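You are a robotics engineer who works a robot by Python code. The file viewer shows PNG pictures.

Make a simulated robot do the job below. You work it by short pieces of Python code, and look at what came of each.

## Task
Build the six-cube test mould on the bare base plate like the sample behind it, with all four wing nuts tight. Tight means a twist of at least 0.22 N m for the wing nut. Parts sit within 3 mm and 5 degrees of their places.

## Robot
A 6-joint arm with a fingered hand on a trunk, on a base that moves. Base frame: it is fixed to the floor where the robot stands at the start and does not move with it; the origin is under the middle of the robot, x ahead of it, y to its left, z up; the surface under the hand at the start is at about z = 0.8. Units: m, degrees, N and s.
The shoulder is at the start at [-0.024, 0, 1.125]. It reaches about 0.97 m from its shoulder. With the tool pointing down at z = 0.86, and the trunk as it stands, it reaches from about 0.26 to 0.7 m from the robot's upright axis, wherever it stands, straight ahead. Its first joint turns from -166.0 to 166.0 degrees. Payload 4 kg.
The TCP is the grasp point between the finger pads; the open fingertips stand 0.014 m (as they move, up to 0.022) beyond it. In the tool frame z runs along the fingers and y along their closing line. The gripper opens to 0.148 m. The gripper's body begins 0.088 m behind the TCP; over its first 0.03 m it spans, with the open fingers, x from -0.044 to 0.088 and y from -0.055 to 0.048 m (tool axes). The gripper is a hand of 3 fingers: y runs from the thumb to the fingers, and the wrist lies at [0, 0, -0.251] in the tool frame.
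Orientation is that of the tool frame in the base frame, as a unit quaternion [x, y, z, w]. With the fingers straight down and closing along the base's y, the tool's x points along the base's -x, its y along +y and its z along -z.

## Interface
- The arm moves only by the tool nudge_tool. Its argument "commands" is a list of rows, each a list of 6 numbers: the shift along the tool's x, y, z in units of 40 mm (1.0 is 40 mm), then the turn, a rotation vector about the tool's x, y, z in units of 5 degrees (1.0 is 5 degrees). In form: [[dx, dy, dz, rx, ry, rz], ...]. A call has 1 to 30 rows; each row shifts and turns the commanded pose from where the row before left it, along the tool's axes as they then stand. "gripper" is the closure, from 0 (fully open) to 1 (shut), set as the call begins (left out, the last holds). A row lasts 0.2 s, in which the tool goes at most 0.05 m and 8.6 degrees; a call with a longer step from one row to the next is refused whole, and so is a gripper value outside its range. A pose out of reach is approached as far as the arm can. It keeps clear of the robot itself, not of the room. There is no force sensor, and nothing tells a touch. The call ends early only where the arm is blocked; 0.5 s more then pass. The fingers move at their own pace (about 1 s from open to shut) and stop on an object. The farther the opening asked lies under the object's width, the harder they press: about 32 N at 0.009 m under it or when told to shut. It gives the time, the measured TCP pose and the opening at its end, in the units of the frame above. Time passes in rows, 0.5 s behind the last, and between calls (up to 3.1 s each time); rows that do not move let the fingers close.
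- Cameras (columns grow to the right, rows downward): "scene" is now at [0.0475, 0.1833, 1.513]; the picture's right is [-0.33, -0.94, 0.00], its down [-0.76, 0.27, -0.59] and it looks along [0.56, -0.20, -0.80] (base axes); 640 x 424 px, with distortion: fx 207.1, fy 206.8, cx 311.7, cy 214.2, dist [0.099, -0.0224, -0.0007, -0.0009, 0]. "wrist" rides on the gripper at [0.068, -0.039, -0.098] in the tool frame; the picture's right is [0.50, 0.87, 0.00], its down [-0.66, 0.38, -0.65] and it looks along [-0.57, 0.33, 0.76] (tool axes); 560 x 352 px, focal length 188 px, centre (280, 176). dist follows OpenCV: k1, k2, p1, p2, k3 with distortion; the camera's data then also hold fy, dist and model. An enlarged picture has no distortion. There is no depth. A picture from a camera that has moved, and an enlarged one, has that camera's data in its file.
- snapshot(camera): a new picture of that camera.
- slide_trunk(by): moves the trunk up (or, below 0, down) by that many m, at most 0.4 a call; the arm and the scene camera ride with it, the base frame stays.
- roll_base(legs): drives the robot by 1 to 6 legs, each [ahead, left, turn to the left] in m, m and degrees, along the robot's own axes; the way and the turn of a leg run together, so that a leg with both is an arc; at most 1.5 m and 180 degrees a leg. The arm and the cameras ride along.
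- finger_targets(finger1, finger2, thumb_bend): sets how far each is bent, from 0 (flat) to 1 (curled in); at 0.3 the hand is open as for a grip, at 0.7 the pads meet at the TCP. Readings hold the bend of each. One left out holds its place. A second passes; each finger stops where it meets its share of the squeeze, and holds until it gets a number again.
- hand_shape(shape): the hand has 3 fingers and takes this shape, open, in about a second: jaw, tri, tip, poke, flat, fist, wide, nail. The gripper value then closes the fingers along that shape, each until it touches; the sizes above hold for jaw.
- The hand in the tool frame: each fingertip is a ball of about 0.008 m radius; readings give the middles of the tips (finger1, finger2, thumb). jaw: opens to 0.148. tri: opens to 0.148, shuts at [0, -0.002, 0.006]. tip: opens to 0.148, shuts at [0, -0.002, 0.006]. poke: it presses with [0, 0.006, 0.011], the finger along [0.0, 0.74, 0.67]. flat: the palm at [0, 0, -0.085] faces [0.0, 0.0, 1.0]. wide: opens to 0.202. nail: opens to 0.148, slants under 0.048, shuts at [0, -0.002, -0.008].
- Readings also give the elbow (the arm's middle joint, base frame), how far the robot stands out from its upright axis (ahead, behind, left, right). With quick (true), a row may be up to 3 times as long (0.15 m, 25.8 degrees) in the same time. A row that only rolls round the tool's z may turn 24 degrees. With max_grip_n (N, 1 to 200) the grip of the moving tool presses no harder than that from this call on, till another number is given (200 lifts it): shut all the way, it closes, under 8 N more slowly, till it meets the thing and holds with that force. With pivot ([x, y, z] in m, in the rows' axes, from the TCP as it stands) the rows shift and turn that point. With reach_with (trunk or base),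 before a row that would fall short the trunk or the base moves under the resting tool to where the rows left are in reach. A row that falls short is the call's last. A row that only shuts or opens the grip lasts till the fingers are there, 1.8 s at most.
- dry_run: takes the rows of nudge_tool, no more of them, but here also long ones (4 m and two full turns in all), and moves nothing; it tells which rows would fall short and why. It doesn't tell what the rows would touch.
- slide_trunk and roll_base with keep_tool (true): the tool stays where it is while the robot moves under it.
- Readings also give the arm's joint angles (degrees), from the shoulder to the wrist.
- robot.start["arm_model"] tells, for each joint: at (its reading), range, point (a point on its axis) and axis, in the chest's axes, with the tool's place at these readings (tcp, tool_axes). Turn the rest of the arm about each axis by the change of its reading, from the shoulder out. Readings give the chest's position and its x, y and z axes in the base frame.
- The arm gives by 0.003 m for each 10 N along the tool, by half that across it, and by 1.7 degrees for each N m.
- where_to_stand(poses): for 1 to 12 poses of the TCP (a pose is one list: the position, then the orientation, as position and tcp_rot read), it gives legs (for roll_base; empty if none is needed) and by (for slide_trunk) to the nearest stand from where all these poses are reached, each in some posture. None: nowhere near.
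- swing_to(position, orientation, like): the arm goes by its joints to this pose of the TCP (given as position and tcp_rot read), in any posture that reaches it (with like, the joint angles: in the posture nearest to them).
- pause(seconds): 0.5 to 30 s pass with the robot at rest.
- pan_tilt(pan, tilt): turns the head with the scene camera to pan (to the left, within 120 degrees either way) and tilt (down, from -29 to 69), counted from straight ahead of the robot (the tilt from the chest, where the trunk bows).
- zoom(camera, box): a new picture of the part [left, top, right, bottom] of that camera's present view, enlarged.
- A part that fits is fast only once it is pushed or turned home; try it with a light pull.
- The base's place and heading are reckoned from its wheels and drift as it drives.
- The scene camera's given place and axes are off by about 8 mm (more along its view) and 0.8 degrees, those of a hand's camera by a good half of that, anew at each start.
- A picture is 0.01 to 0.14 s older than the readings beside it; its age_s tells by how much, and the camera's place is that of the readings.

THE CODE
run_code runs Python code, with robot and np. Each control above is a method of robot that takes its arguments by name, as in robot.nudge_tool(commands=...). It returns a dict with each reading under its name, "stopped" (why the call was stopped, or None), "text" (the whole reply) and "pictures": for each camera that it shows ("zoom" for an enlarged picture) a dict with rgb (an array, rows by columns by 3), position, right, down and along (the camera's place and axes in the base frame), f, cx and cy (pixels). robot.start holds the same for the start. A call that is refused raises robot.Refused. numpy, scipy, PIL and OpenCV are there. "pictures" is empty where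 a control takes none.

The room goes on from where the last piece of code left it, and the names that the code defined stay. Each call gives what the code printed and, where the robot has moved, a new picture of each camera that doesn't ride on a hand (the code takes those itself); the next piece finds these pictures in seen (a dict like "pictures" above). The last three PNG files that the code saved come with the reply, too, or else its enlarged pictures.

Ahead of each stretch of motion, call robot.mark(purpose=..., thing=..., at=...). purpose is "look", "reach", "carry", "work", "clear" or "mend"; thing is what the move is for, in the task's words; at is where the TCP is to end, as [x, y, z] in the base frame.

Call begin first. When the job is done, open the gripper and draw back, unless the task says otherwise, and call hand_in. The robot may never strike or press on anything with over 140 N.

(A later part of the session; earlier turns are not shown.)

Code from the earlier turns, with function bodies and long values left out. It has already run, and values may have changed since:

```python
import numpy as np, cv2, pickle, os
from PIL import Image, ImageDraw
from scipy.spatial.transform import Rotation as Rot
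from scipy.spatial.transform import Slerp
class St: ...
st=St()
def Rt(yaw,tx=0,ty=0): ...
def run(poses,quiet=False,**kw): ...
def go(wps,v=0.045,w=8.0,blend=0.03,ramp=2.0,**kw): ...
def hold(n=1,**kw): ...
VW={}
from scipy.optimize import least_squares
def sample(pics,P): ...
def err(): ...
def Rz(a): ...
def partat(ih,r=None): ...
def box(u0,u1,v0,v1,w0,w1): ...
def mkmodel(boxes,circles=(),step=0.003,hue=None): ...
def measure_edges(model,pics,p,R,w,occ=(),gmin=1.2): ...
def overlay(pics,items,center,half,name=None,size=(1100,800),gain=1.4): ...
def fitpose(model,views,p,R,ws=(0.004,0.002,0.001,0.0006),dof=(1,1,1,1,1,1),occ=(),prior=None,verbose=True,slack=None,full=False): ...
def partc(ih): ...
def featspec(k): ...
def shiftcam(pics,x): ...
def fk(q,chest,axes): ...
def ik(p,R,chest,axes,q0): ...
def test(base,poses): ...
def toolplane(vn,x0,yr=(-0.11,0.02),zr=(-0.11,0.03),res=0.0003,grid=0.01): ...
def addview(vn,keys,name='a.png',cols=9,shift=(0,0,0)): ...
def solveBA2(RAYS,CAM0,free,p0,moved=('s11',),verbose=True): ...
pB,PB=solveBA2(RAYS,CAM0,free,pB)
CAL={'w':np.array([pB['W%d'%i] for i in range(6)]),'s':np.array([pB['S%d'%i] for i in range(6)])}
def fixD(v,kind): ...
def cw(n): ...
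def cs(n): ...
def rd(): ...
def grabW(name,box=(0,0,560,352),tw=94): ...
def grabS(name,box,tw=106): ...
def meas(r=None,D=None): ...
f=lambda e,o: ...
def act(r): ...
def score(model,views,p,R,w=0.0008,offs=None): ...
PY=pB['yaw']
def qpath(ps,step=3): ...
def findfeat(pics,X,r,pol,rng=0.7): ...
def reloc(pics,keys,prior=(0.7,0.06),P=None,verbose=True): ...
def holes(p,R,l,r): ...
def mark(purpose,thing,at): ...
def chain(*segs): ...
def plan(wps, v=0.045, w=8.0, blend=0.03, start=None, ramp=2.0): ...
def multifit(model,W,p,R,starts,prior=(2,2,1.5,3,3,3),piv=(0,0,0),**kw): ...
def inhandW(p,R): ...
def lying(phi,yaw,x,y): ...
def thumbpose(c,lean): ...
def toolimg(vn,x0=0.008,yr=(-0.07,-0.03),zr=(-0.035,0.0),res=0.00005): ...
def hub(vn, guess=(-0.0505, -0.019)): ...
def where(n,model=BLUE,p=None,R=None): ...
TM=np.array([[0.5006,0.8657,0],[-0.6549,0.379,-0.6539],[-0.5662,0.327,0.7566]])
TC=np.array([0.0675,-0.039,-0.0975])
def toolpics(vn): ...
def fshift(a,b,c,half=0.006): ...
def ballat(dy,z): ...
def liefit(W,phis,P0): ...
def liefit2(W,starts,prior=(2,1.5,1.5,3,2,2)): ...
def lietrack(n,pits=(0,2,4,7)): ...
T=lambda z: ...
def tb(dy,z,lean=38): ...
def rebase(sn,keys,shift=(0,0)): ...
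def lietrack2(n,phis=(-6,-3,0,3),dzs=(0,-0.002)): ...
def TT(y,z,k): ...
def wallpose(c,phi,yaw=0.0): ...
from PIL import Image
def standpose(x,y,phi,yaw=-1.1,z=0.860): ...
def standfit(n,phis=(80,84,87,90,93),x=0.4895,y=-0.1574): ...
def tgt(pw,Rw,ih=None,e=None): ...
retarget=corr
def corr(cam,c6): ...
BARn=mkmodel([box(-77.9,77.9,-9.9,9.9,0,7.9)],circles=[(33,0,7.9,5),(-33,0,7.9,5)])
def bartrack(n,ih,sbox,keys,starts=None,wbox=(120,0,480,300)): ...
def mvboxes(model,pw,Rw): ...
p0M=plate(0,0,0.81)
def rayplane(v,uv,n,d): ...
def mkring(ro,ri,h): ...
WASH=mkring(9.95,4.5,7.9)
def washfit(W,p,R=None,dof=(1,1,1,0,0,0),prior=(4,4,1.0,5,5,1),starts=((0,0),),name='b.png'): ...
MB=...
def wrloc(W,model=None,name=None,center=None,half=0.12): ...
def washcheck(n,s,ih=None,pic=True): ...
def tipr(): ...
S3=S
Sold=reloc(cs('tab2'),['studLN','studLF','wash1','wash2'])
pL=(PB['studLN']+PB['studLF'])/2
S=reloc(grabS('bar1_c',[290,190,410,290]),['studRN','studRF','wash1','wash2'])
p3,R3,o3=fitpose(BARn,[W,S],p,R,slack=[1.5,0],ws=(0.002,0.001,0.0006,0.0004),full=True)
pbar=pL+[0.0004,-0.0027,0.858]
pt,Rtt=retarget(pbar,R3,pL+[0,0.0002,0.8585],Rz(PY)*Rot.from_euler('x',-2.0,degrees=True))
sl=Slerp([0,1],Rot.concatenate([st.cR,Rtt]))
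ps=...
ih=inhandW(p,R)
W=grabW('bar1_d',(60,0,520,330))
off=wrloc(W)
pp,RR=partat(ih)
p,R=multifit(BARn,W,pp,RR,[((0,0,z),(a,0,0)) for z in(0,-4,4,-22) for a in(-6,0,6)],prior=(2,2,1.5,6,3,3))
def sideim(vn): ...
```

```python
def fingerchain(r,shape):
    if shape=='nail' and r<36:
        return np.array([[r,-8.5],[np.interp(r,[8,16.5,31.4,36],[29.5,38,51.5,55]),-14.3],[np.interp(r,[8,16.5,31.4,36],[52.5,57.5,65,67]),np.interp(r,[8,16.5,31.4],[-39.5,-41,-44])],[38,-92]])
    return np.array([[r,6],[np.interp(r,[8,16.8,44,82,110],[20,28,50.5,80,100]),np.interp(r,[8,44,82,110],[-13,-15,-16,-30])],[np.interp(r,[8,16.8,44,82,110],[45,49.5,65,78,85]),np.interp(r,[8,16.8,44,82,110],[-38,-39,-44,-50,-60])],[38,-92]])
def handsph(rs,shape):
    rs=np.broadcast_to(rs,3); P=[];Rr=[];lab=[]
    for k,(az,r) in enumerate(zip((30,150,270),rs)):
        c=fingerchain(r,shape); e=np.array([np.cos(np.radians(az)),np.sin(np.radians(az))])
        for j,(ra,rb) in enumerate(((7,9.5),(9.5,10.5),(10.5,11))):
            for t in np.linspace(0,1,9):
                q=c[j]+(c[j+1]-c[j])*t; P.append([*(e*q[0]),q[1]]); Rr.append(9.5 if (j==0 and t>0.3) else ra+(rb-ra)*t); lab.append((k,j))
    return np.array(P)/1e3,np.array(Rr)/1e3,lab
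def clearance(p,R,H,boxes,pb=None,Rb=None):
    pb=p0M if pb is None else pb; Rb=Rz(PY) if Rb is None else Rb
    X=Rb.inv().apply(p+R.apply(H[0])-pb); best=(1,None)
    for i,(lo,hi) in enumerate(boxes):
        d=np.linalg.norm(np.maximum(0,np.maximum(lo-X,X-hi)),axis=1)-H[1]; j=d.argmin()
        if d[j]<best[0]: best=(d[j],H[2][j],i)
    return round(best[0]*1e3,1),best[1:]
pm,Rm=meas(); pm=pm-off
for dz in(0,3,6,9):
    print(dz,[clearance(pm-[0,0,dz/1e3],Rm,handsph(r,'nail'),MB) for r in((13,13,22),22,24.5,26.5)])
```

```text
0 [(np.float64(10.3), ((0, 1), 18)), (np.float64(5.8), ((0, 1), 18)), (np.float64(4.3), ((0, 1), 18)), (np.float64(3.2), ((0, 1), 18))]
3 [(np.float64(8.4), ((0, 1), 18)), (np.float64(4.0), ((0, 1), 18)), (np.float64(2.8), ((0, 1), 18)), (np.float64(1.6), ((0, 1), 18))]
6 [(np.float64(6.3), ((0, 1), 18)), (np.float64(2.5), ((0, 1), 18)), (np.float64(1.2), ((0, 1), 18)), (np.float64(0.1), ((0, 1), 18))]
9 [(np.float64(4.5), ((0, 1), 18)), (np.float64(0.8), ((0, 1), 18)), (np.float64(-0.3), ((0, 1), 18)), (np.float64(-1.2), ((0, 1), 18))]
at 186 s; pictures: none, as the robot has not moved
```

```python
pbar=p-off
pt,Rtt=retarget(pbar,R,pL+[0,-0.0003,0.835],Rz(PY)*Rot.from_euler('x',-7.0,degrees=True))
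print([clearance(pt+err()[0]-off,Rtt,handsph(r,'nail'),MB) for r in((13,13,22),24.5,25.5)])
sl=Slerp([0,1],Rot.concatenate([st.cR,Rtt]))
run([(st.cp+(pt-st.cp)*f,sl(f)) for f in(0.33,0.7,1)],quiet=True)
mark('clear','red clamp bar',st.cp+[0,0,0.05])
hold(2,gripper=0.77)
W=grabW('bar1_e',(60,0,520,330)); off=wrloc(W)
p,R=multifit(BARn,W,pL+off+[0,0,0.822],Rz(PY),[((0,0,z),(0,0,0)) for z in(0,4,8,12)])
overlay(W,[(BARn,p,R)],p,0.09,'b.png'); print('bar-studs',np.round((p-off-pL)*1e3,2))
```

```text
[(np.float64(6.4), ((0, 1), 18)), (np.float64(1.3), ((0, 1), 18)), (np.float64(0.8), ((0, 1), 18))]
t 188.5 stop=None pos [0.5292 0.0279 0.8404] yaw 179.38 zax [-0.0037  0.0899 -0.9959] open 0.0332
   meas-cmd mm [-0.6  0.3  1.4] deg [ 0.09  0.2  -0.05] bend [0.65, 0.65, 0.53] tips [[0.0207, 0.0128, -0.0079], [-0.0224, 0.0128, -0.0078], [0.0008, -0.0246, -0.0078]]
   q [1.9, 29.7, 0.0, 122.1, 14.7, 21.5, 75.0] chest [0.0842, 0.0205, 1.129] base [0.1378, 0.0192, 0.0]
fit pos [ 527.59 -101.65  809.53] rpy [ 0.    0.   -0.77] ['702 pts med 0.10'] sd [0.03 0.05 0.04] off []
wrist offset [ 0.27  0.28 -0.47]
scores [180, 146, 99, 95]
fit pos [528.66  35.2  821.67] rpy [ 0.52 -0.23 -0.65] ['211 pts med 0.04'] sd [0.1  0.06 0.18 0.48 0.16 0.04] off []
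bar-studs [ -0.77   1.04 822.14]
at 189 s; pictures: scene, b.png
```

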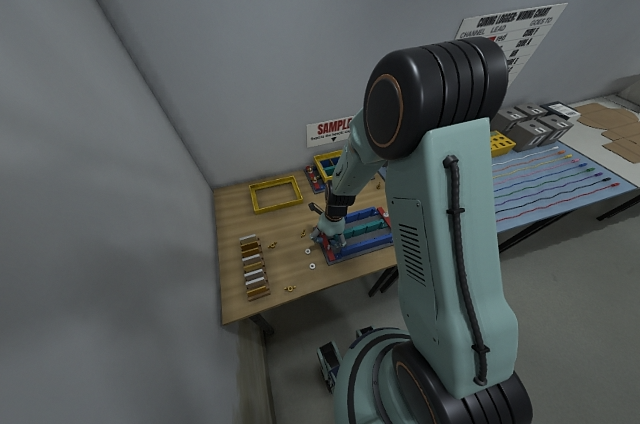

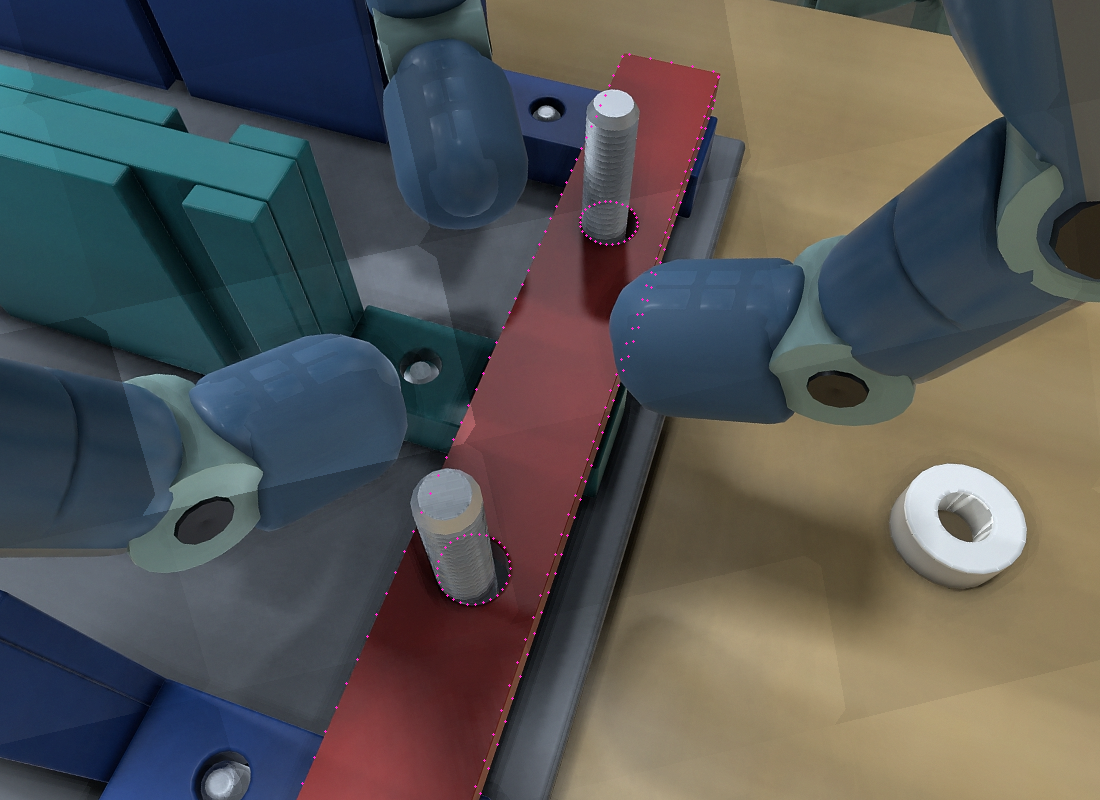

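```python
OBS=MB+[box(-85,85,-151,151,-10,0),box(-79,79,125,147,12,20),box(-79,79,-147,-125,12,20)]+[box(u-4,u+4,v-4,v+4,0,46) for u in(-33,33) for v in(-135.8,135.8)]
w2=PB['wash2']; R2_=Rt(-181); mark('reach','washer',[w2[0],w2[1],0.80])
tx,ty=w2[0]+0.001,w2[1]-0.0005
ps=plan([(np.array([st.cp[0],st.cp[1]+0.002,0.876]),st.cR,0.018),(np.array([tx,ty-0.01,0.872]),R2_),(np.array([tx,ty,0.84]),R2_),(np.array([tx,ty,0.815]),R2_,0.02),(np.array([tx,ty,0.799]),R2_,0.007)],v=0.035,blend=0.012)
H=handsph(25,'nail'); print([clearance(p_,R_,H,OBS)[0] for p_,R_ in ps])
run(ps)
W=grabW('w2_a',(160,40,440,260))
pw,Rq=washfit(W,np.r_[w2[:2],0.8],starts=[(0,0),(1.5,1.5),(-1.5,1.5)])
```

```text
[np.float64(3.7), np.float64(10.8), np.float64(20.5), np.float64(21.6), np.float64(33.3), np.float64(30.5), np.float64(26.3), np.float64(23.3), np.float64(21.6), np.float64(21.1)]
t 190.7 stop=None pos [0.52   0.1069 0.7998] yaw 179.05 zax [-0.004  0.002 -1.   ] open 0.0333
   meas-cmd mm [-2.2  1.3  0.8] deg [0.12 0.23 0.05] bend [0.66, 0.65, 0.53] tips [[0.0207, 0.0128, -0.0079], [-0.0224, 0.0128, -0.0078], [0.0008, -0.0246, -0.0078]]
   q [-11.9, 35.8, 0.0, 120.8, -5.1, 16.2, 107.6] chest [0.0842, 0.0205, 1.129] base [0.1378, 0.0192, 0.0]
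fit pos [520.25 107.8  800.42] rpy [0. 0. 0.] ['113 pts med 0.04'] sd [0.26 0.15 0.36] off []
[100, 100, 100] in hand [ 0.3 -0.9 -0.6]
at 191 s; pictures: scene, b.png
```

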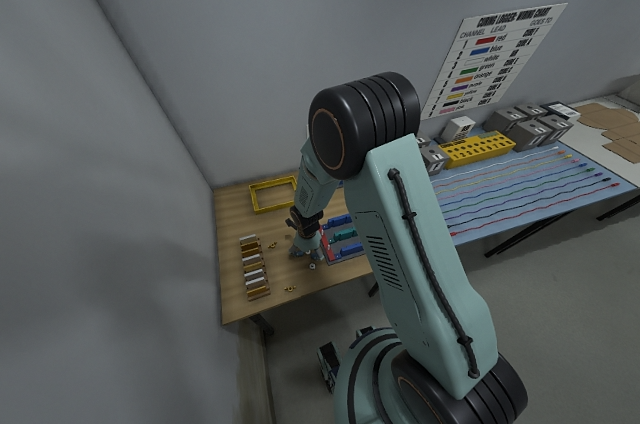

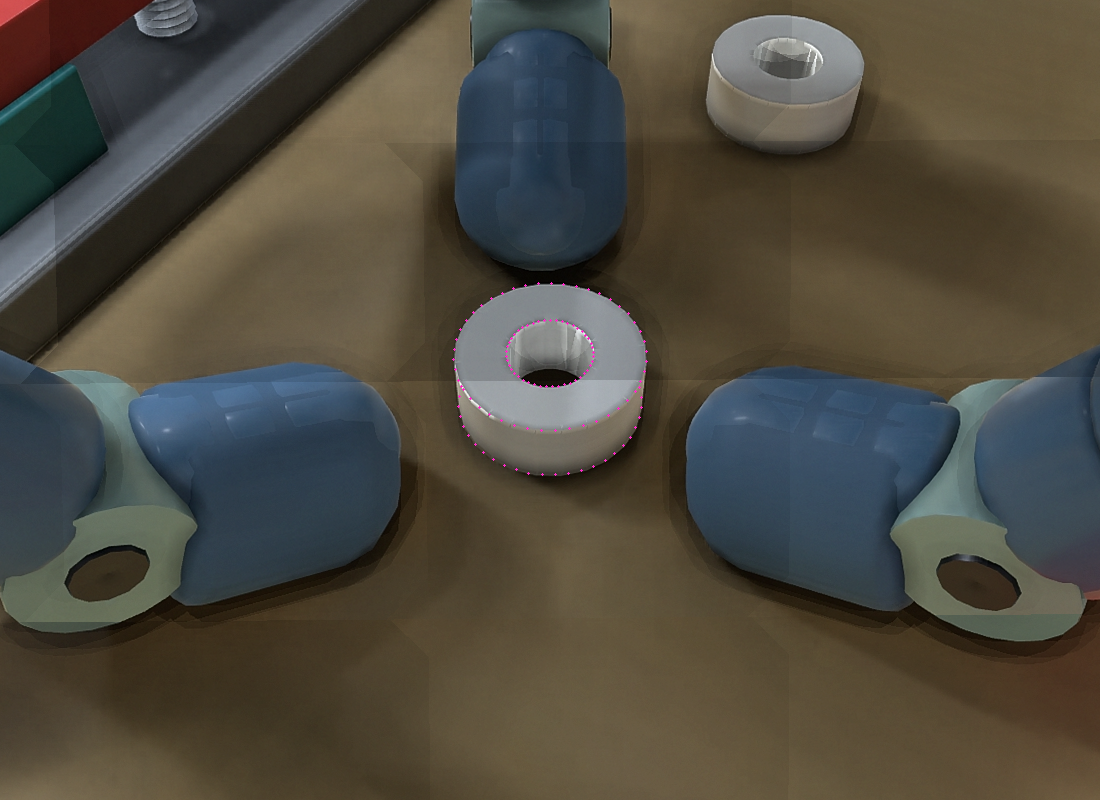

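```python
ihw=(np.array([0.0,0.0,-0.0005]),None)
def washcarry(s,Rs,n):
    hold(3,gripper=1,max_grip_n=5)
    mark('carry','washer',s+[0,0,-0.025])
    run([(st.cp+np.array(d)/1e3,st.cR) for d in((0,0,4),(0,0,12),(0,0,20))],quiet=True); print(tipr())
    assert tipr().mean()>13
    e=np.array([-0.0008,0.0003,0.001])
    ph=np.r_[s[:2],0.8595]-Rs.apply(ihw[0])-e; sl=Slerp([0,1],Rot.concatenate([st.cR,Rs]))
    ps=plan([(np.r_[st.cp[:2]*0.85+ph[:2]*0.15,0.872],sl(0.35),0.025),(np.r_[ph[:2],0.874],Rs),(ph,Rs,0.008)],v=0.035,w=8.3,blend=0.008)
    H=handsph(16,'nail'); print([clearance(p_,R_,H,OBS)[0].item() for p_,R_ in ps])
    run(ps); return washcheck(n,s)
s=PB['studLF']; Rs=Rt(-120.8)
d=washcarry(s,Rs,'w2_b')
```

```text
t 192.2 stop=None pos [0.52   0.1069 0.7994] yaw 179.05 zax [-0.004  0.002 -1.   ] open 0.0171
   meas-cmd mm [-2.2  1.3  0.4] deg [0.12 0.23 0.05] bend [0.72, 0.72, 0.58] tips [[0.0138, 0.007, -0.0089], [-0.0128, 0.0073, -0.0096], [0.0004, -0.0176, -0.0093]]
   q [-11.9, 35.8, 0.0, 120.8, -5.1, 16.2, 107.6] chest [0.0842, 0.0205, 1.129] base [0.1378, 0.0192, 0.0]
[15.5 14.7 17.6]
[30.3, 26.7, 27.5, 28.7, 27.6, 26.2, 20.7, 19.8, 13.7, 8.8, 7.4]
t 195.9 stop=None pos [0.5608 0.034  0.8579] yaw -120.72 zax [ 0.0027 -0.0007 -1.    ] open 0.0169
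   meas-cmd mm [-2.1  0.9 -0.1] deg [-0.04 -0.16  0.08] bend [0.72, 0.71, 0.58] tips [[0.0138, 0.007, -0.0089], [-0.0147, 0.007, -0.0087], [0.0, -0.0173, -0.0082]]
   q [-2.0, 29.7, 0.0, 115.9, -0.6, 26.8, 33.2] chest [0.0842, 0.0205, 1.129] base [0.1378, 0.0192, 0.0]
fit pos [ 527.93 -101.21  809.67] rpy [ 0.    0.   -0.77] ['1196 pts med 0.11'] sd [0.02 0.06 0.04] off []
wrist offset [ 0.6   0.72 -0.33]
fit pos [562.25  35.15 859.33] rpy [ 0.62 -2.15 -0.  ] ['93 pts med 0.05'] sd [0.14 0.52 0.54 0.9  1.04] off []
[78, 67] in hand [ 1.7  0.7 -1.4]
washer-stud [-0.47  0.99  3.61]
at 196 s; pictures: scene, b.png
```

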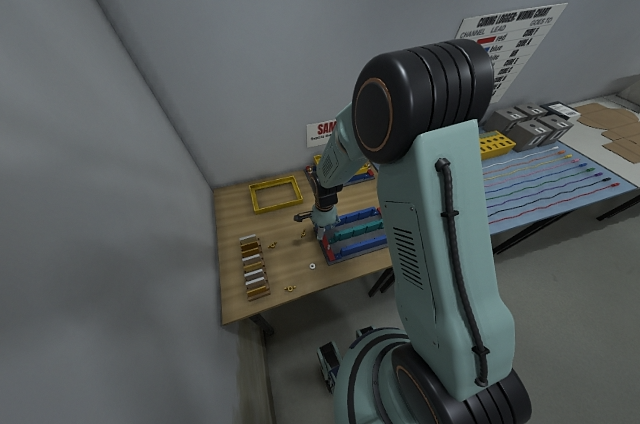

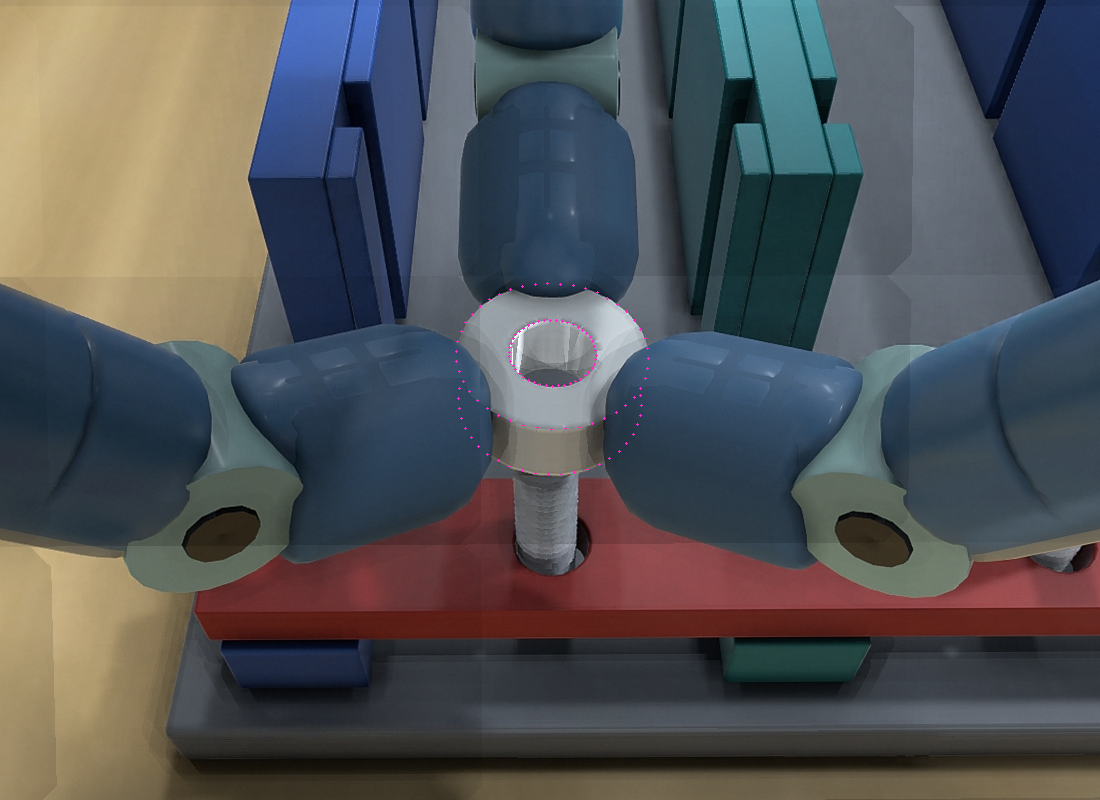

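```python
def washscene(n,s,d,keys,sbox=(290,190,410,290)):
    S=reloc(grabS(n,list(sbox)),keys)
    p3,R3=fitpose(WASH,[S],s+d,Rz(0),ws=(0.0015,0.001,0.0006),dof=(1,1,0,0,0,0)); overlay(S,[(WASH,p3,R3)],p3,0.06,'a.png'); print('scene',np.round((p3-s)*1e3,2)); return p3-s
d2=washscene('w2_b',s,d,['studLN','studRN','studRF','wash1','dRN','dLN'])
```

```text
reloc [ 0.03  0.02 -0.09 -0.    0.    0.01] cost 0.2 {'studLN': [0.02, -0.11], 'wash1': [0.07, -0.03], 'dLN': [0.07, -0.14]}
fit pos [560.16  35.08 859.66] rpy [0. 0. 0.] ['81 pts med 0.54'] sd [0.19 0.22] off []
scene [-1.96  1.64  3.61]
at 196 s; pictures: a.png
```

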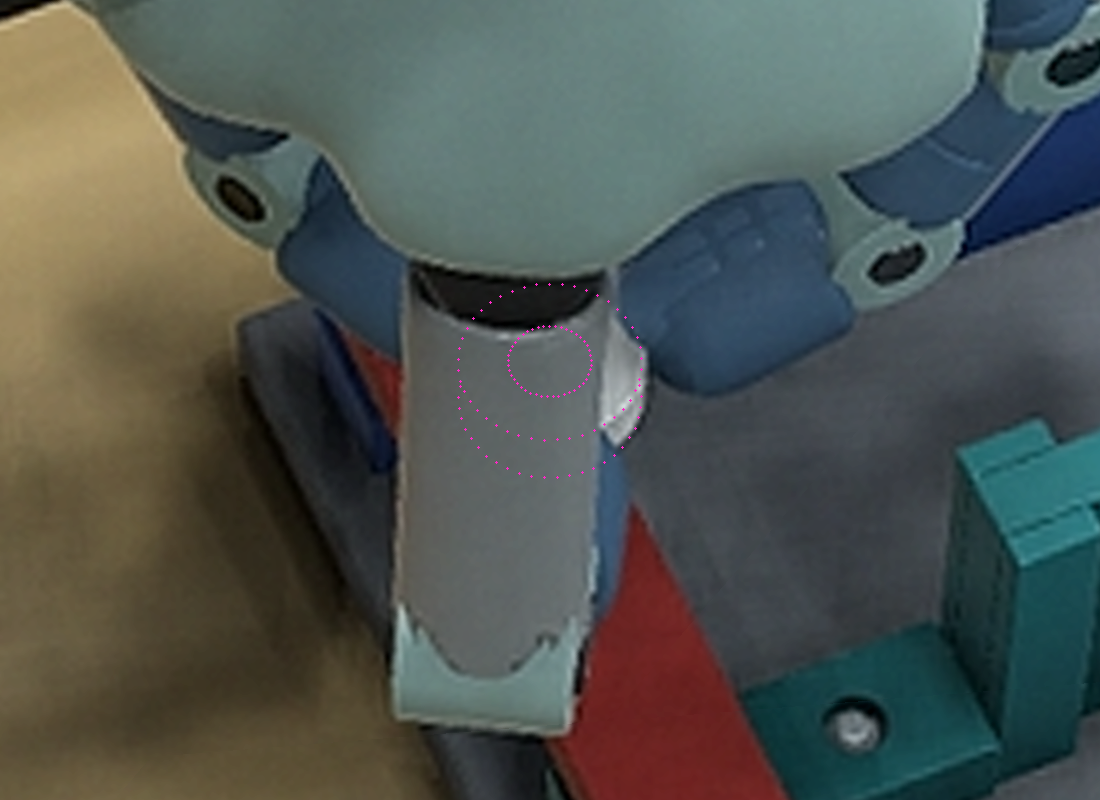

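```python
def washdown(d,s,n):
    p0=st.cp-[d[0],d[1],0]; T_=d[2]*1e3+24.6
    run([(p0+[0,0,-z/1e3],st.cR) for z in(1.5,3.5,6,9.5,14.5,20,T_-2.6,T_)])
    return washcheck(n,s)
d=washdown(np.array([-0.00047,0.0007,0.0036]),s,'w2_c')
```

```text
t 197.8 stop=None pos [0.5634 0.0331 0.8308] yaw -120.72 zax [ 0.0027 -0.0007 -1.    ] open 0.0170
   meas-cmd mm [0.  0.6 1. ] deg [-0.04 -0.16  0.08] bend [0.72, 0.72, 0.58] tips [[0.0138, 0.007, -0.0089], [-0.0136, 0.0069, -0.0085], [-0.0005, -0.0173, -0.0092]]
   q [-1.8, 33.5, 0.0, 115.2, -0.7, 23.6, 33.1] chest [0.0842, 0.0205, 1.129] base [0.1377, 0.0192, 0.0]
fit pos [ 526.94 -100.69  809.49] rpy [ 0.    0.   -0.77] ['1128 pts med 0.12'] sd [0.02 0.07 0.04] off []
wrist offset [-0.38  1.24 -0.51]
fit pos [562.74  34.59 831.24] rpy [-1.16 -0.14 -0.  ] ['90 pts med 0.08'] sd [0.16 0.47 0.5  0.96 1.25] off []
[62, 56] in hand [ 1.  -1.4 -0.4]
washer-stud [  1.01  -0.09 -24.3 ]
at 198 s; pictures: scene, b.png
```

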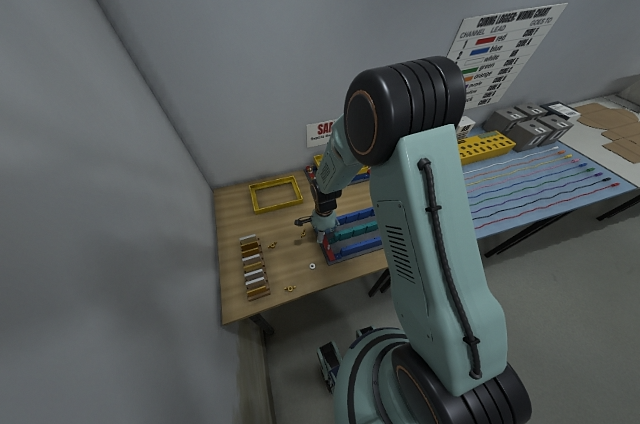

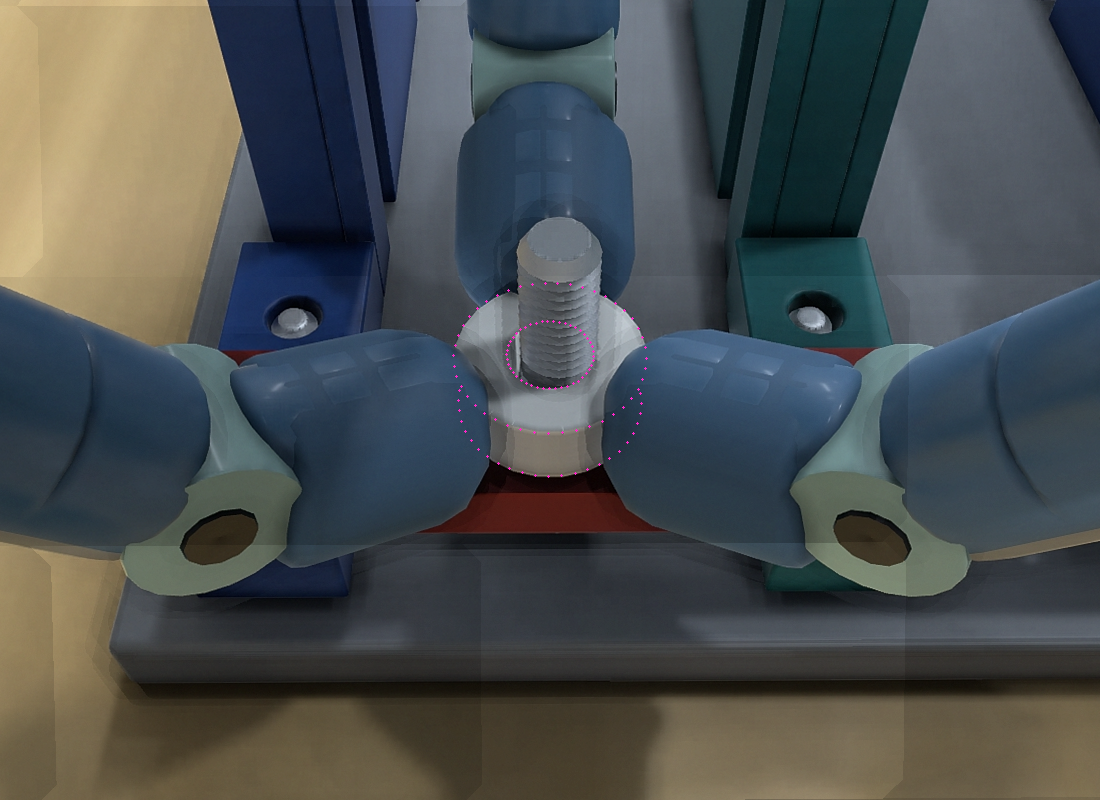

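```python
mark('clear','washer',st.cp+[0,0,0.045])
hold(1,gripper=0.775,quiet=True)
w1=PB['wash1']; R1_=Rt(-148); mark('reach','washer',[w1[0],w1[1],0.80])
tx,ty=w1[0]+0.0005,w1[1]
ps=plan([(np.r_[st.cp[:2],0.876],st.cR,0.02),(np.array([tx+0.01,ty-0.008,0.874]),R1_),(np.array([tx,ty,0.84]),R1_),(np.array([tx,ty,0.815]),R1_,0.02),(np.array([tx,ty,0.799]),R1_,0.007)],v=0.04,blend=0.012)
H=handsph(25,'nail'); print([clearance(p_,R_,H,OBS)[0].item() for p_,R_ in ps]); print(np.round(qpath(ps,4),1))
run(ps)
W=grabW('w1_a',(160,40,440,260))
pw,Rq=washfit(W,np.r_[w1[:2],0.8],starts=[(0,0),(1.5,1.5),(-1.5,1.5)])
```

```text
[6.1, 11.1, 20.8, 20.9, 21.1, 27.6, 38.8, 19.7, 13.9, 11.5, 9.9, 9.2]
[[ -1.6  32.9   0.  115.4  -0.5  24.1  32.9   0. ]
 [ -6.9  23.7   0.  124.6  -2.2  24.2  53.7   0. ]
 [-14.3  30.    0.  132.3 -10.4  10.5  82.4   0. ]
 [-14.2  32.8   0.  131.7 -13.    8.3  85.    0. ]]
t 201.7 stop=None pos [0.4604 0.1095 0.7997] yaw -148.11 zax [-0.0047 -0.0055 -1.    ] open 0.0331
   meas-cmd mm [-1.   0.5  0.7] deg [-0.32  0.27 -0.12] bend [0.66, 0.66, 0.54] tips [[0.0208, 0.0122, -0.0082], [-0.0212, 0.0121, -0.0083], [-0.0003, -0.0251, -0.0087]]
   q [-14.5, 32.8, 0.0, 131.6, -14.0, 8.7, 86.4] chest [0.0842, 0.0205, 1.129] base [0.1378, 0.0192, 0.0]
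fit pos [460.91 109.48 799.93] rpy [0. 0. 0.] ['112 pts med 0.03'] sd [0.14 0.26 0.35] off []
[103, 103, 103] in hand [ 0.5  0.3 -0.2]
at 202 s; pictures: scene, b.png
```

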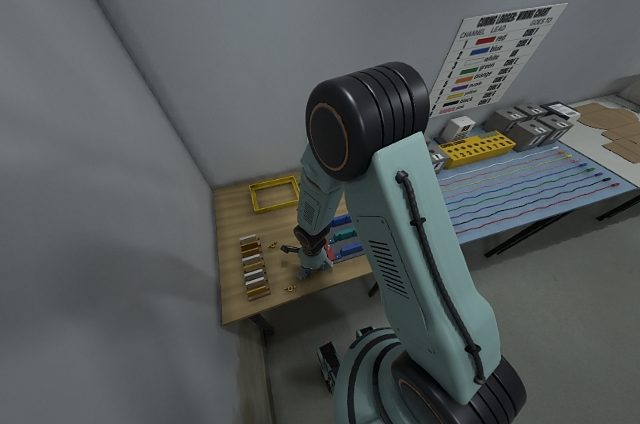

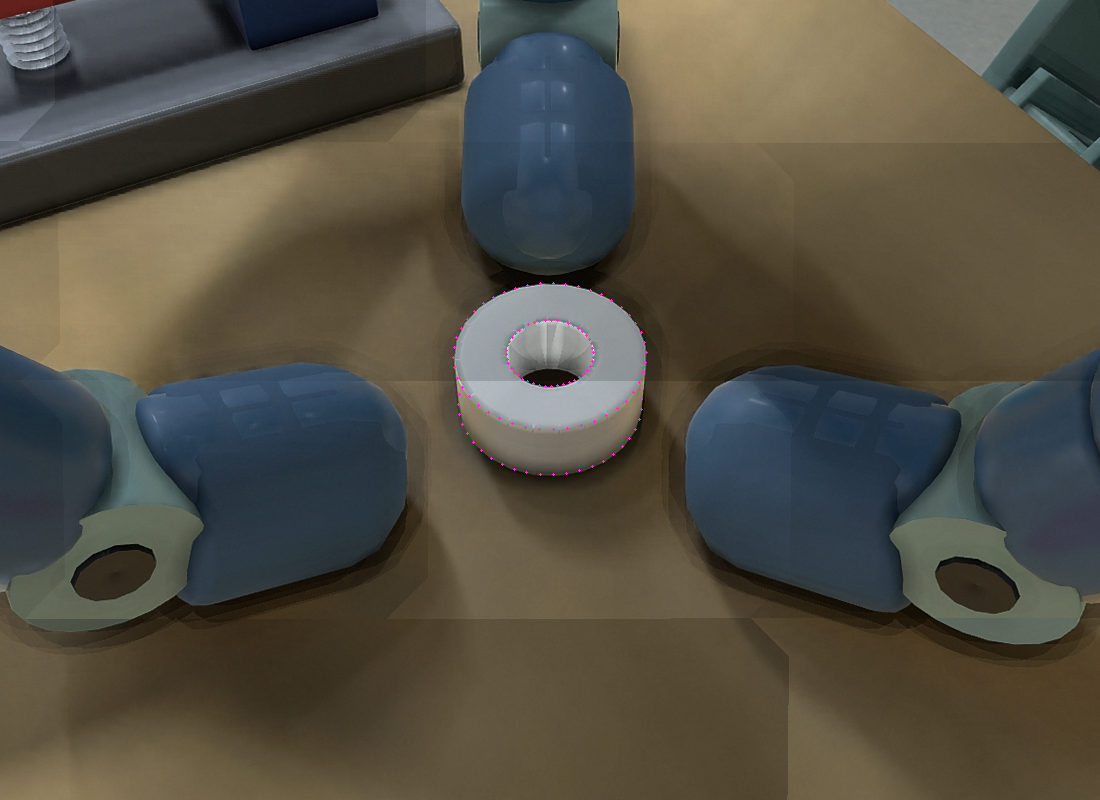

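```python
s=PB['studLN']; d=washcarry(s,Rs,'w1_b')
```

```text
t 203.4 stop=None pos [0.4605 0.1097 0.7999] yaw -148.11 zax [-0.0047 -0.0055 -1.    ] open 0.0162
   meas-cmd mm [-0.9  0.7  0.9] deg [-0.32  0.27 -0.12] bend [0.71, 0.71, 0.59] tips [[0.0132, 0.008, -0.0081], [-0.0138, 0.0085, -0.0089], [-0.0004, -0.0158, -0.0084]]
   q [-14.6, 32.8, 0.0, 131.5, -14.0, 8.8, 86.3] chest [0.0842, 0.0205, 1.129] base [0.1378, 0.0192, 0.0]
[14.8 16.2 15.8]
[19.8, 26.2, 42.6, 26.0, 19.2, 13.7, 8.8, 7.3]
t 206.5 stop=None pos [0.4964 0.0329 0.8582] yaw -121.14 zax [-0.0017 -0.001  -1.    ] open 0.0163
   meas-cmd mm [-0.6 -1.1  0.2] deg [-0.06  0.1  -0.34] bend [0.72, 0.71, 0.59] tips [[0.0129, 0.0074, -0.0091], [-0.0138, 0.0067, -0.0083], [0.0, -0.0161, -0.0075]]
   q [-2.3, 24.5, 0.0, 128.4, -1.2, 19.5, 34.5] chest [0.0842, 0.0205, 1.129] base [0.1377, 0.0192, 0.0]
fit pos [ 526.19 -101.89  810.98] rpy [ 0.    0.   -0.77] ['1194 pts med 0.12'] sd [0.02 0.07 0.04] off []
wrist offset [-1.14  0.04  0.98]
fit pos [496.1   33.89 859.71] rpy [ 0.92 -3.26 -0.03] ['90 pts med 0.05'] sd [0.14 0.5  0.51 0.92 1.05] off []
[78, 69] in hand [ 0.7 -0.8 -1.5]
washer-stud [ 1.05 -0.48  2.69]
at 207 s; pictures: scene, b.png
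```

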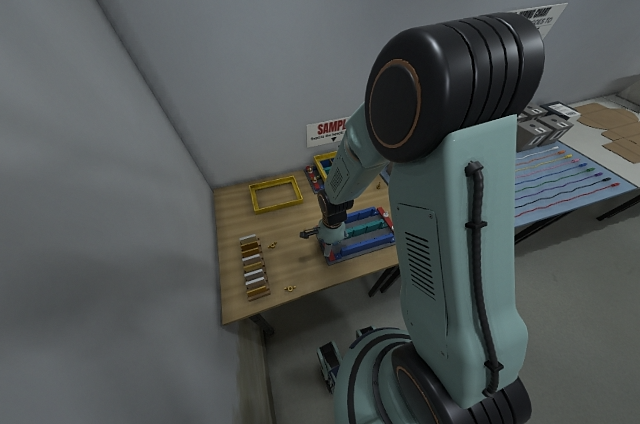

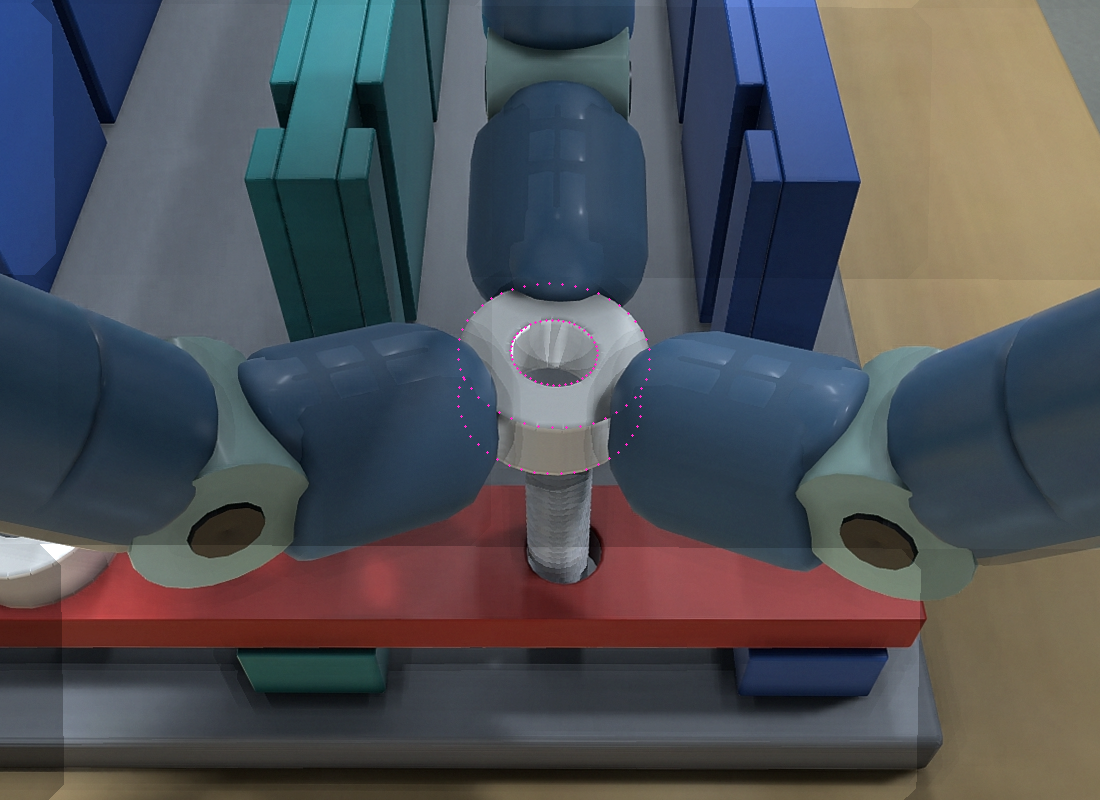

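```python
d=washdown(np.array([0.0011,-0.0006,0.0027]),s,'w1_c')
```

```text
t 208.4 stop=None pos [0.4942 0.0347 0.8318] yaw -121.14 zax [-0.0017 -0.001  -1.    ] open 0.0163
   meas-cmd mm [-1.7  0.1  1.1] deg [-0.06  0.1  -0.34] bend [0.71, 0.72, 0.59] tips [[0.0151, 0.0072, -0.0085], [-0.0138, 0.0076, -0.0087], [0.0001, -0.0158, -0.0083]]
   q [-2.6, 28.6, 0.0, 128.3, -1.7, 15.6, 35.2] chest [0.0843, 0.0205, 1.129] base [0.1378, 0.0192, 0.0]
fit pos [ 526.69 -101.66  809.99] rpy [ 0.    0.   -0.77] ['1139 pts med 0.12'] sd [0.02 0.08 0.04] off []
wrist offset [-0.63  0.27 -0.01]
fit pos [494.87  35.19 831.49] rpy [-2.71  0.71 -0.02] ['88 pts med 0.04'] sd [0.16 0.47 0.49 0.97 1.26] off []
[67, 66] in hand [0.7 0.3 0.3]
washer-stud [ -0.69   0.59 -24.54]
at 208 s; pictures: scene, b.png
```

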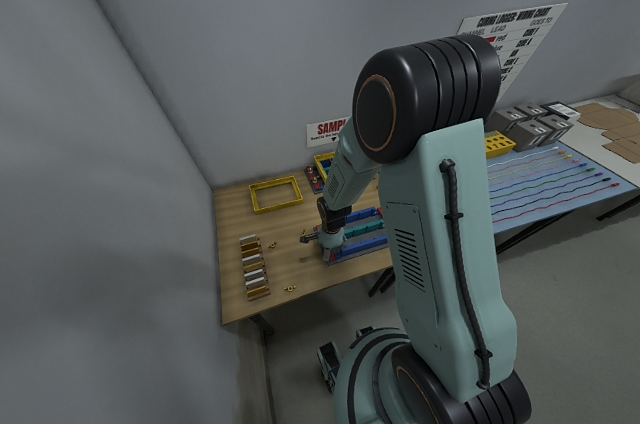

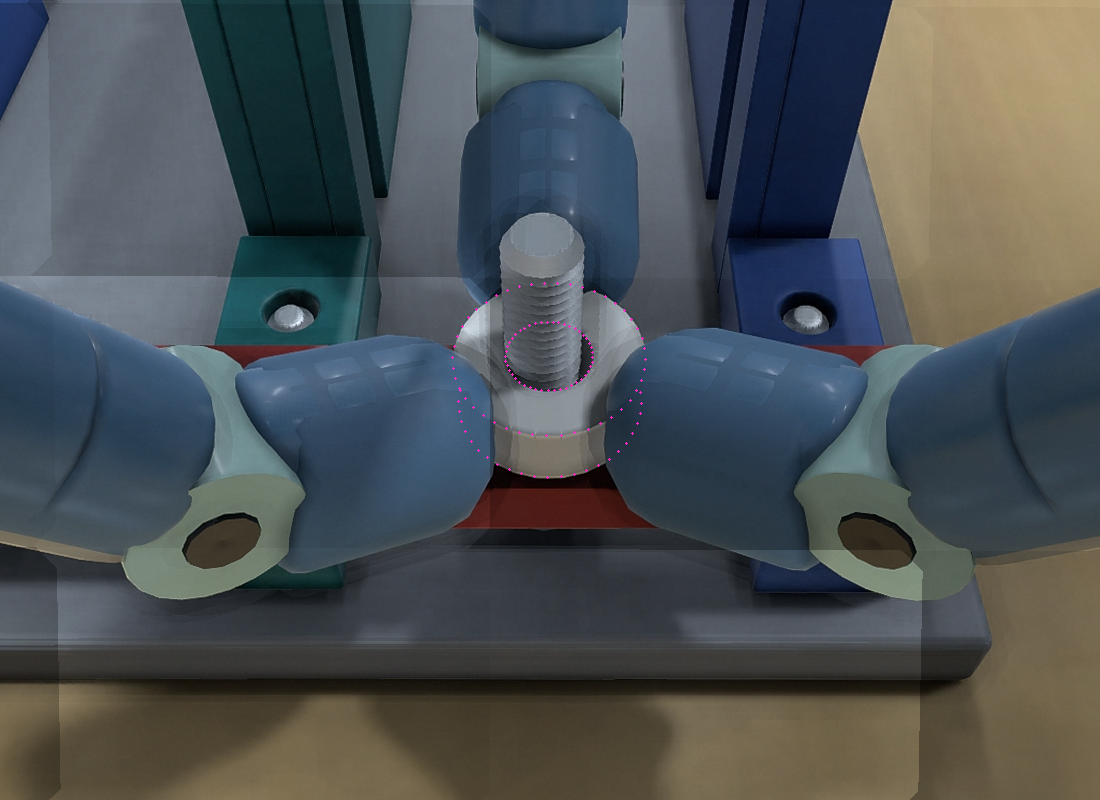

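```python
def platemodel(t,w,h=50): return mkmodel([box(-t/2,t/2,-w/2,w/2,0,h)],step=0.002)
def topfit(views,x,y,t,z=0.854,w=57,yaw=-0.8):
    """edges of the top face, free: x,y,z,yaw,t,w"""
    P=np.array([x*1e3,y*1e3,z*1e3,yaw,t,w])
    for ws in(0.003,0.0015,0.0008):
        M=mkmodel([box(-P[4]/2,P[4]/2,-P[5]/2,P[5]/2,-30,0)],step=0.001); k=M['X'][:,2]>-1e-4; M=dict(M,X=M['X'][k],T=M['T'][k])
        E=[measure_edges(M,v,P[:3]/1e3,Rz(P[3]),ws) for v in views]; U=M['X']/[P[4]/1e3,P[5]/1e3,1]
        def res(q):
            X=q[:3]/1e3+Rz(q[3]).apply(U*[q[4]/1e3,q[5]/1e3,1]); return np.concatenate([((X[i]-Y)*n).sum(1)/sg for i,n,Y,sg in E])
        s=least_squares(res,P,loss='cauchy',f_scale=1.0); P=s.x
    return P,np.median(np.abs(s.fun))
kinds='bssbsbbs'; RK=[]
for i,k in enumerate(kinds):
    P,e=topfit([S3,Sold],0.4325+0.0283*i,0.3065-0.0004*i,5 if k=='b' else 9); RK.append(P); print(i,k,np.round(P,2),round(e,2))
overlay(S3,[(platemodel(P[4],P[5]),P[:3]/1e3-[0,0,0.05],Rz(P[3])) for P in RK],[0.53,0.305,0.83],0.13,'a.png')
```

```text
0 b [430.59 304.42 855.19  -0.6    3.94  55.98] 0.28
1 s [458.57 304.11 855.22  -0.56   8.28  56.28] 0.2
2 s [486.53 303.7  855.18  -0.59   8.34  56.32] 0.17
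3 b [514.39 303.31 855.29  -0.6    4.12  56.06] 0.19
4 s [542.8  303.08 854.71  -0.44   8.44  56.44] 0.3
5 b [570.57 302.56 855.12  -0.63   4.33  56.18] 0.15
6 b [600.26 302.3  854.61  -0.58   7.33  56.26] 0.2
7 s [626.39 301.86 855.25  -0.61   8.39  56.25] 0.15
at 208 s; pictures: a.png
```

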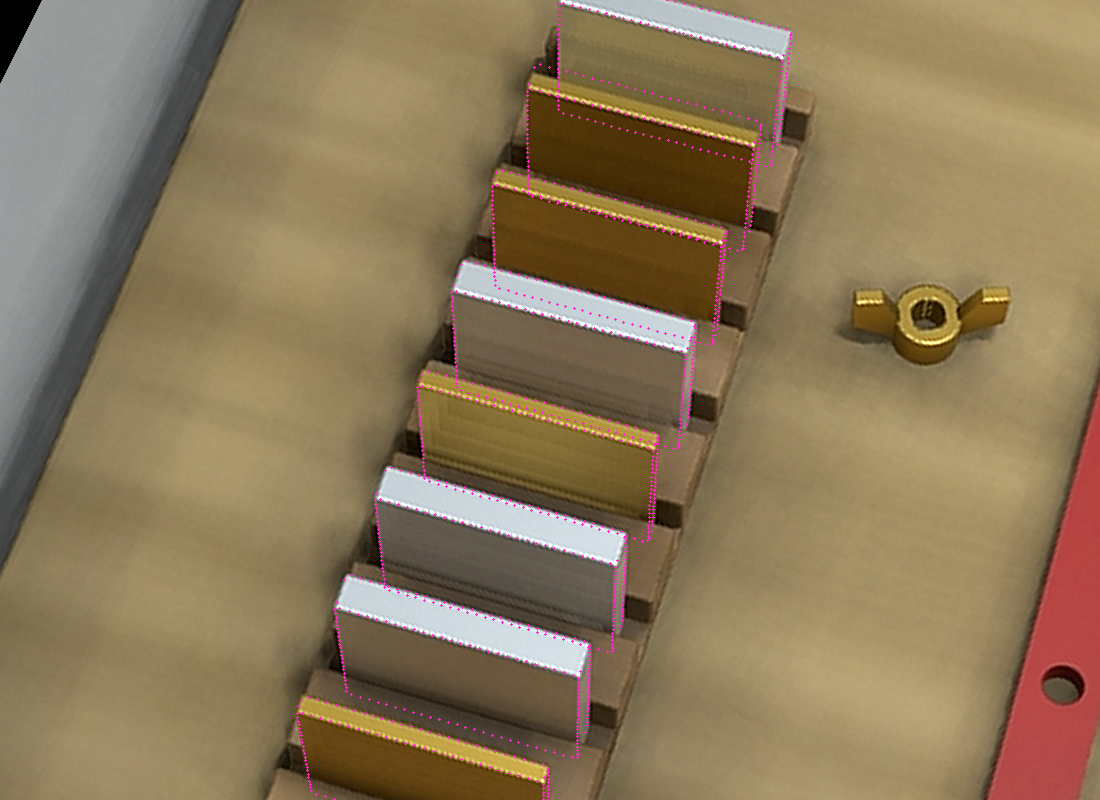

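```python
TH={'b':4.0,'s':8.0}; RY=-0.7; pRK=np.array([0.43055,0.30442,0.8052])
def rackpos(i): return pRK+Rz(RY).apply([0.028*i,0,0])
print([np.round((rackpos(i)[:2]-RK[i][:2]/1e3)*1e3,2).tolist() for i in range(8)])
PM={k:platemodel(t,56) for k,t in TH.items()}
def rackmodel(n):
    M=mkmodel([box(28*i-TH[kinds[i]]/2,28*i+TH[kinds[i]]/2,-28,28,0,50) for i in range(n)],step=0.002); k=M['X'][:,2]>0.014
    return dict(M,X=M['X'][k],T=M['T'][k])
GPRE={'s':0.842,'b':0.875}; YPRE={'s':-0.0066,'b':-0.0058}; YC={'s':-0.0044,'b':-0.0035}
Rp=Rt(-90+RY)
def pickpose(i,z): 
    p=rackpos(i)-Rp.apply([0,YPRE[kinds[i]],0]); p[2]=z; return p
mark('clear','washer',st.cp+[0,0,0.065])
hold(1,gripper=0.775,quiet=True)
go([(np.r_[st.cp[:2],0.895],st.cR)],v=0.025,quiet=True)
mark('reach','silver end plate',pickpose(7,0.855))
act(robot.hand_shape(shape='jaw'))
e=np.array([-0.0015,0.0008,0.0005])
ps=plan([(pickpose(7,0.895)-e,Rp),(pickpose(7,0.874)-e,Rp,0.012)],v=0.045,blend=0.012)
print(len(ps)); print(np.round(qpath(ps,4),1))
run(ps,gripper=GPRE['s'])
W=grabW('p7_a',(120,0,480,300))
M=rackmodel(8)
pr,Rr=fitpose(M,[W],pRK,Rz(RY),ws=(0.003,0.002,0.001,0.0006,0.0004),dof=(1,1,1,0,0,0),prior=(3,3,2,1,1,1))
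overlay(W,[(M,pr,Rr)],rackpos(7)+[0,0,0.05],0.075,'b.png'); print(np.round((pr-pRK)*1e3,2))
```

```text
[[-0.04, -0.0], [-0.02, -0.03], [0.02, 0.03], [0.16, 0.08], [-0.25, -0.03], [-0.03, 0.15], [-1.73, 0.06], [0.14, 0.17]]
t 211.8 stop=None pos [0.4953 0.0347 0.8959] yaw -121.14 zax [-0.0017 -0.001  -1.    ] open 0.1414
   meas-cmd mm [-0.6  0.1  0.9] deg [-0.06  0.1  -0.34] bend [0.31, 0.31, 0.32] tips [[0.069, 0.0405, 0.0069], [-0.0698, 0.0396, 0.0057], [-0.0004, -0.0803, 0.0062]]
   q [-2.4, 18.8, 0.0, 128.8, -1.0, 24.9, 34.4] chest [0.0842, 0.0205, 1.129] base [0.1378, 0.0192, 0.0]
10
[[ -3.8  19.4   0.  127.7  -1.2  25.4  34.4   0. ]
 [-21.   30.4   0.  105.6  -4.5  37.   37.1   0. ]
 [-28.7  43.5   0.   82.9  -5.   47.   32.6   0. ]
 [-28.7  43.8   0.   82.9  -5.   46.7  32.6   0. ]]
t 214.4 stop=None pos [0.6351 0.3027 0.8727] yaw -90.61 zax [-0.0085 -0.0028 -1.    ] open 0.0226
   meas-cmd mm [ 0.4  1.6 -0.8] deg [-0.16  0.49  0.09] bend [0.65, 0.65, 0.64] tips [[0.0161, 0.0091, 0.0059], [-0.0163, 0.0094, 0.0055], [0.0004, -0.0201, 0.0062]]
   q [-28.7, 44.2, 0.0, 82.1, -4.9, 47.6, 32.5] chest [0.0842, 0.0205, 1.129] base [0.1378, 0.0192, 0.0]
fit pos [428.66 306.13 805.41] rpy [ 0.   0.  -0.7] ['338 pts med 0.09'] sd [0.03 0.07 0.1 ] off []
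[-1.89  1.71  0.21]
at 214 s; pictures: scene, b.png
```

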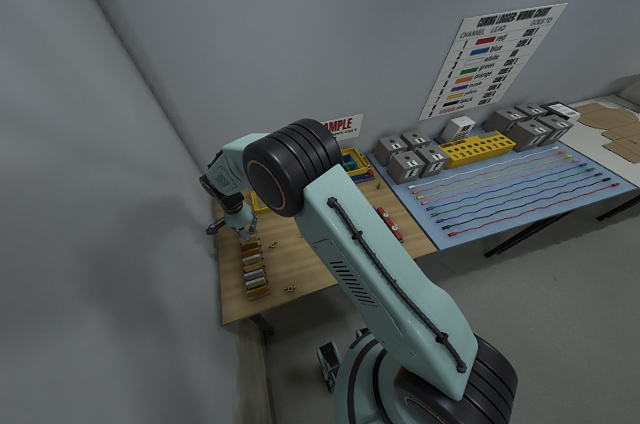

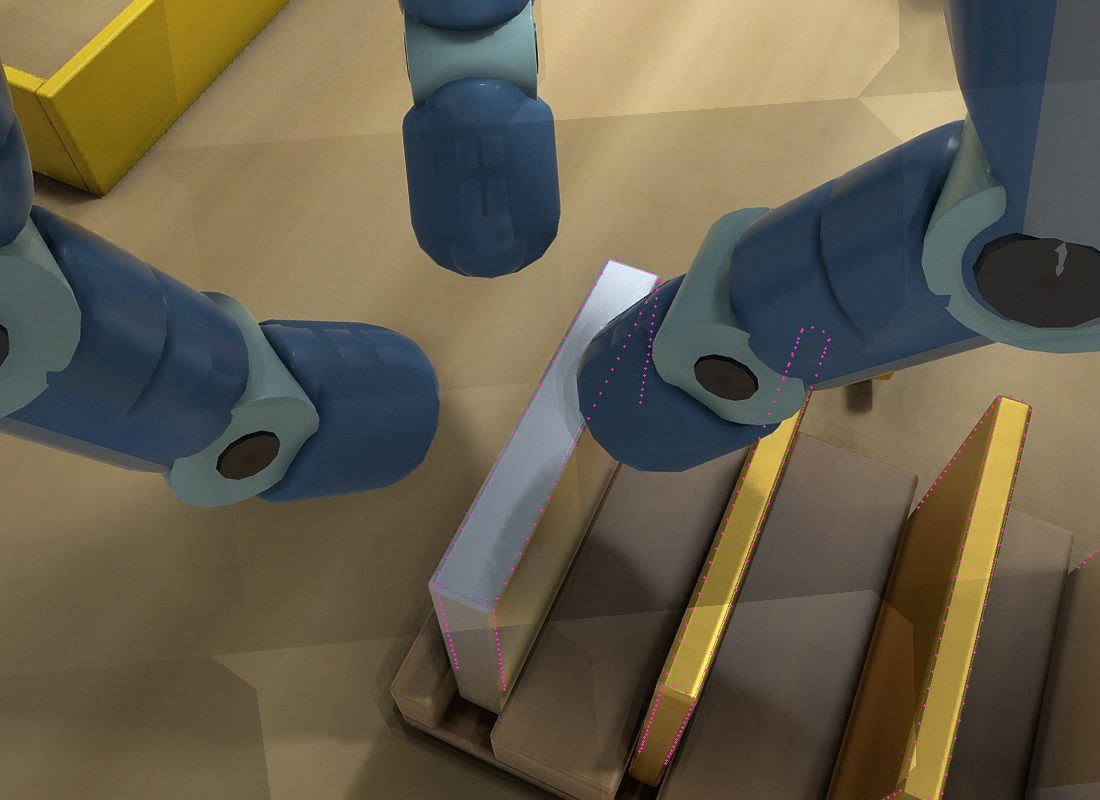

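```python
Ct_,Mt_=corr({'position':TC,'right':TM[0],'down':TM[1],'along':TM[2]},CAL['w'])
def pictool(W):
    Mw=np.array([W[0]['right'],W[0]['down'],W[0]['along']]); R=Rot.from_matrix(Mw.T@Mt_); return W[0]['position']-R.apply(Ct_),R
def inpic(W,p,R):
    pt,Rtl=pictool(W); return Rtl.inv().apply(p-pt),Rtl.inv()*R
print(np.round(pictool(W)[0],4),np.round(meas()[0],4),np.round(np.degrees((pictool(W)[1]*meas()[1].inv()).as_rotvec()),2))
def rackfit(W,i,name='b.png'):
    M=rackmodel(i+1); res=[]
    for d in((0,0,0),(-1.5,1.5,0),(-1.5,3.5,0),(0,2,-1),(1.5,0,0)):
        a,b=fitpose(M,[W],pRK+np.array(d)/1e3,Rz(RY),ws=(0.002,0.001,0.0006,0.0004),dof=(1,1,1,0,0,0),prior=(3,3,2,1,1,1),verbose=False); res.append((score(M,[W],a,b),a,b))
    res.sort(key=lambda x:-x[0]); print([(int(r[0]),np.round((r[1]-pRK)*1e3,1).tolist()) for r in res])
    a,b=res[0][1:]; top=rackpos(i)+(a-pRK)+[0,0,0.05]
    if name: overlay(W,[(M,a,b)],top,0.075,name)
    t=inpic(W,top,b)[0]; print('plate top in tool',np.round(t*1e3,2)); return t
t=rackfit(W,7)
```

```text
[0.6341 0.3025 0.874 ] [0.6351 0.3027 0.8727] [-0.01 -0.01 -0.14]
[(171, [-1.9, 1.7, 0.2]), (165, [-1.5, 2.1, 0.7]), (160, [-1.5, 2.1, 0.7]), (159, [-1.5, 2.1, 0.7]), (80, [1.5, -1.3, -1.9])]
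plate top in tool [ 1.19 -9.35 18.65]
at 214 s; pictures: b.png
```

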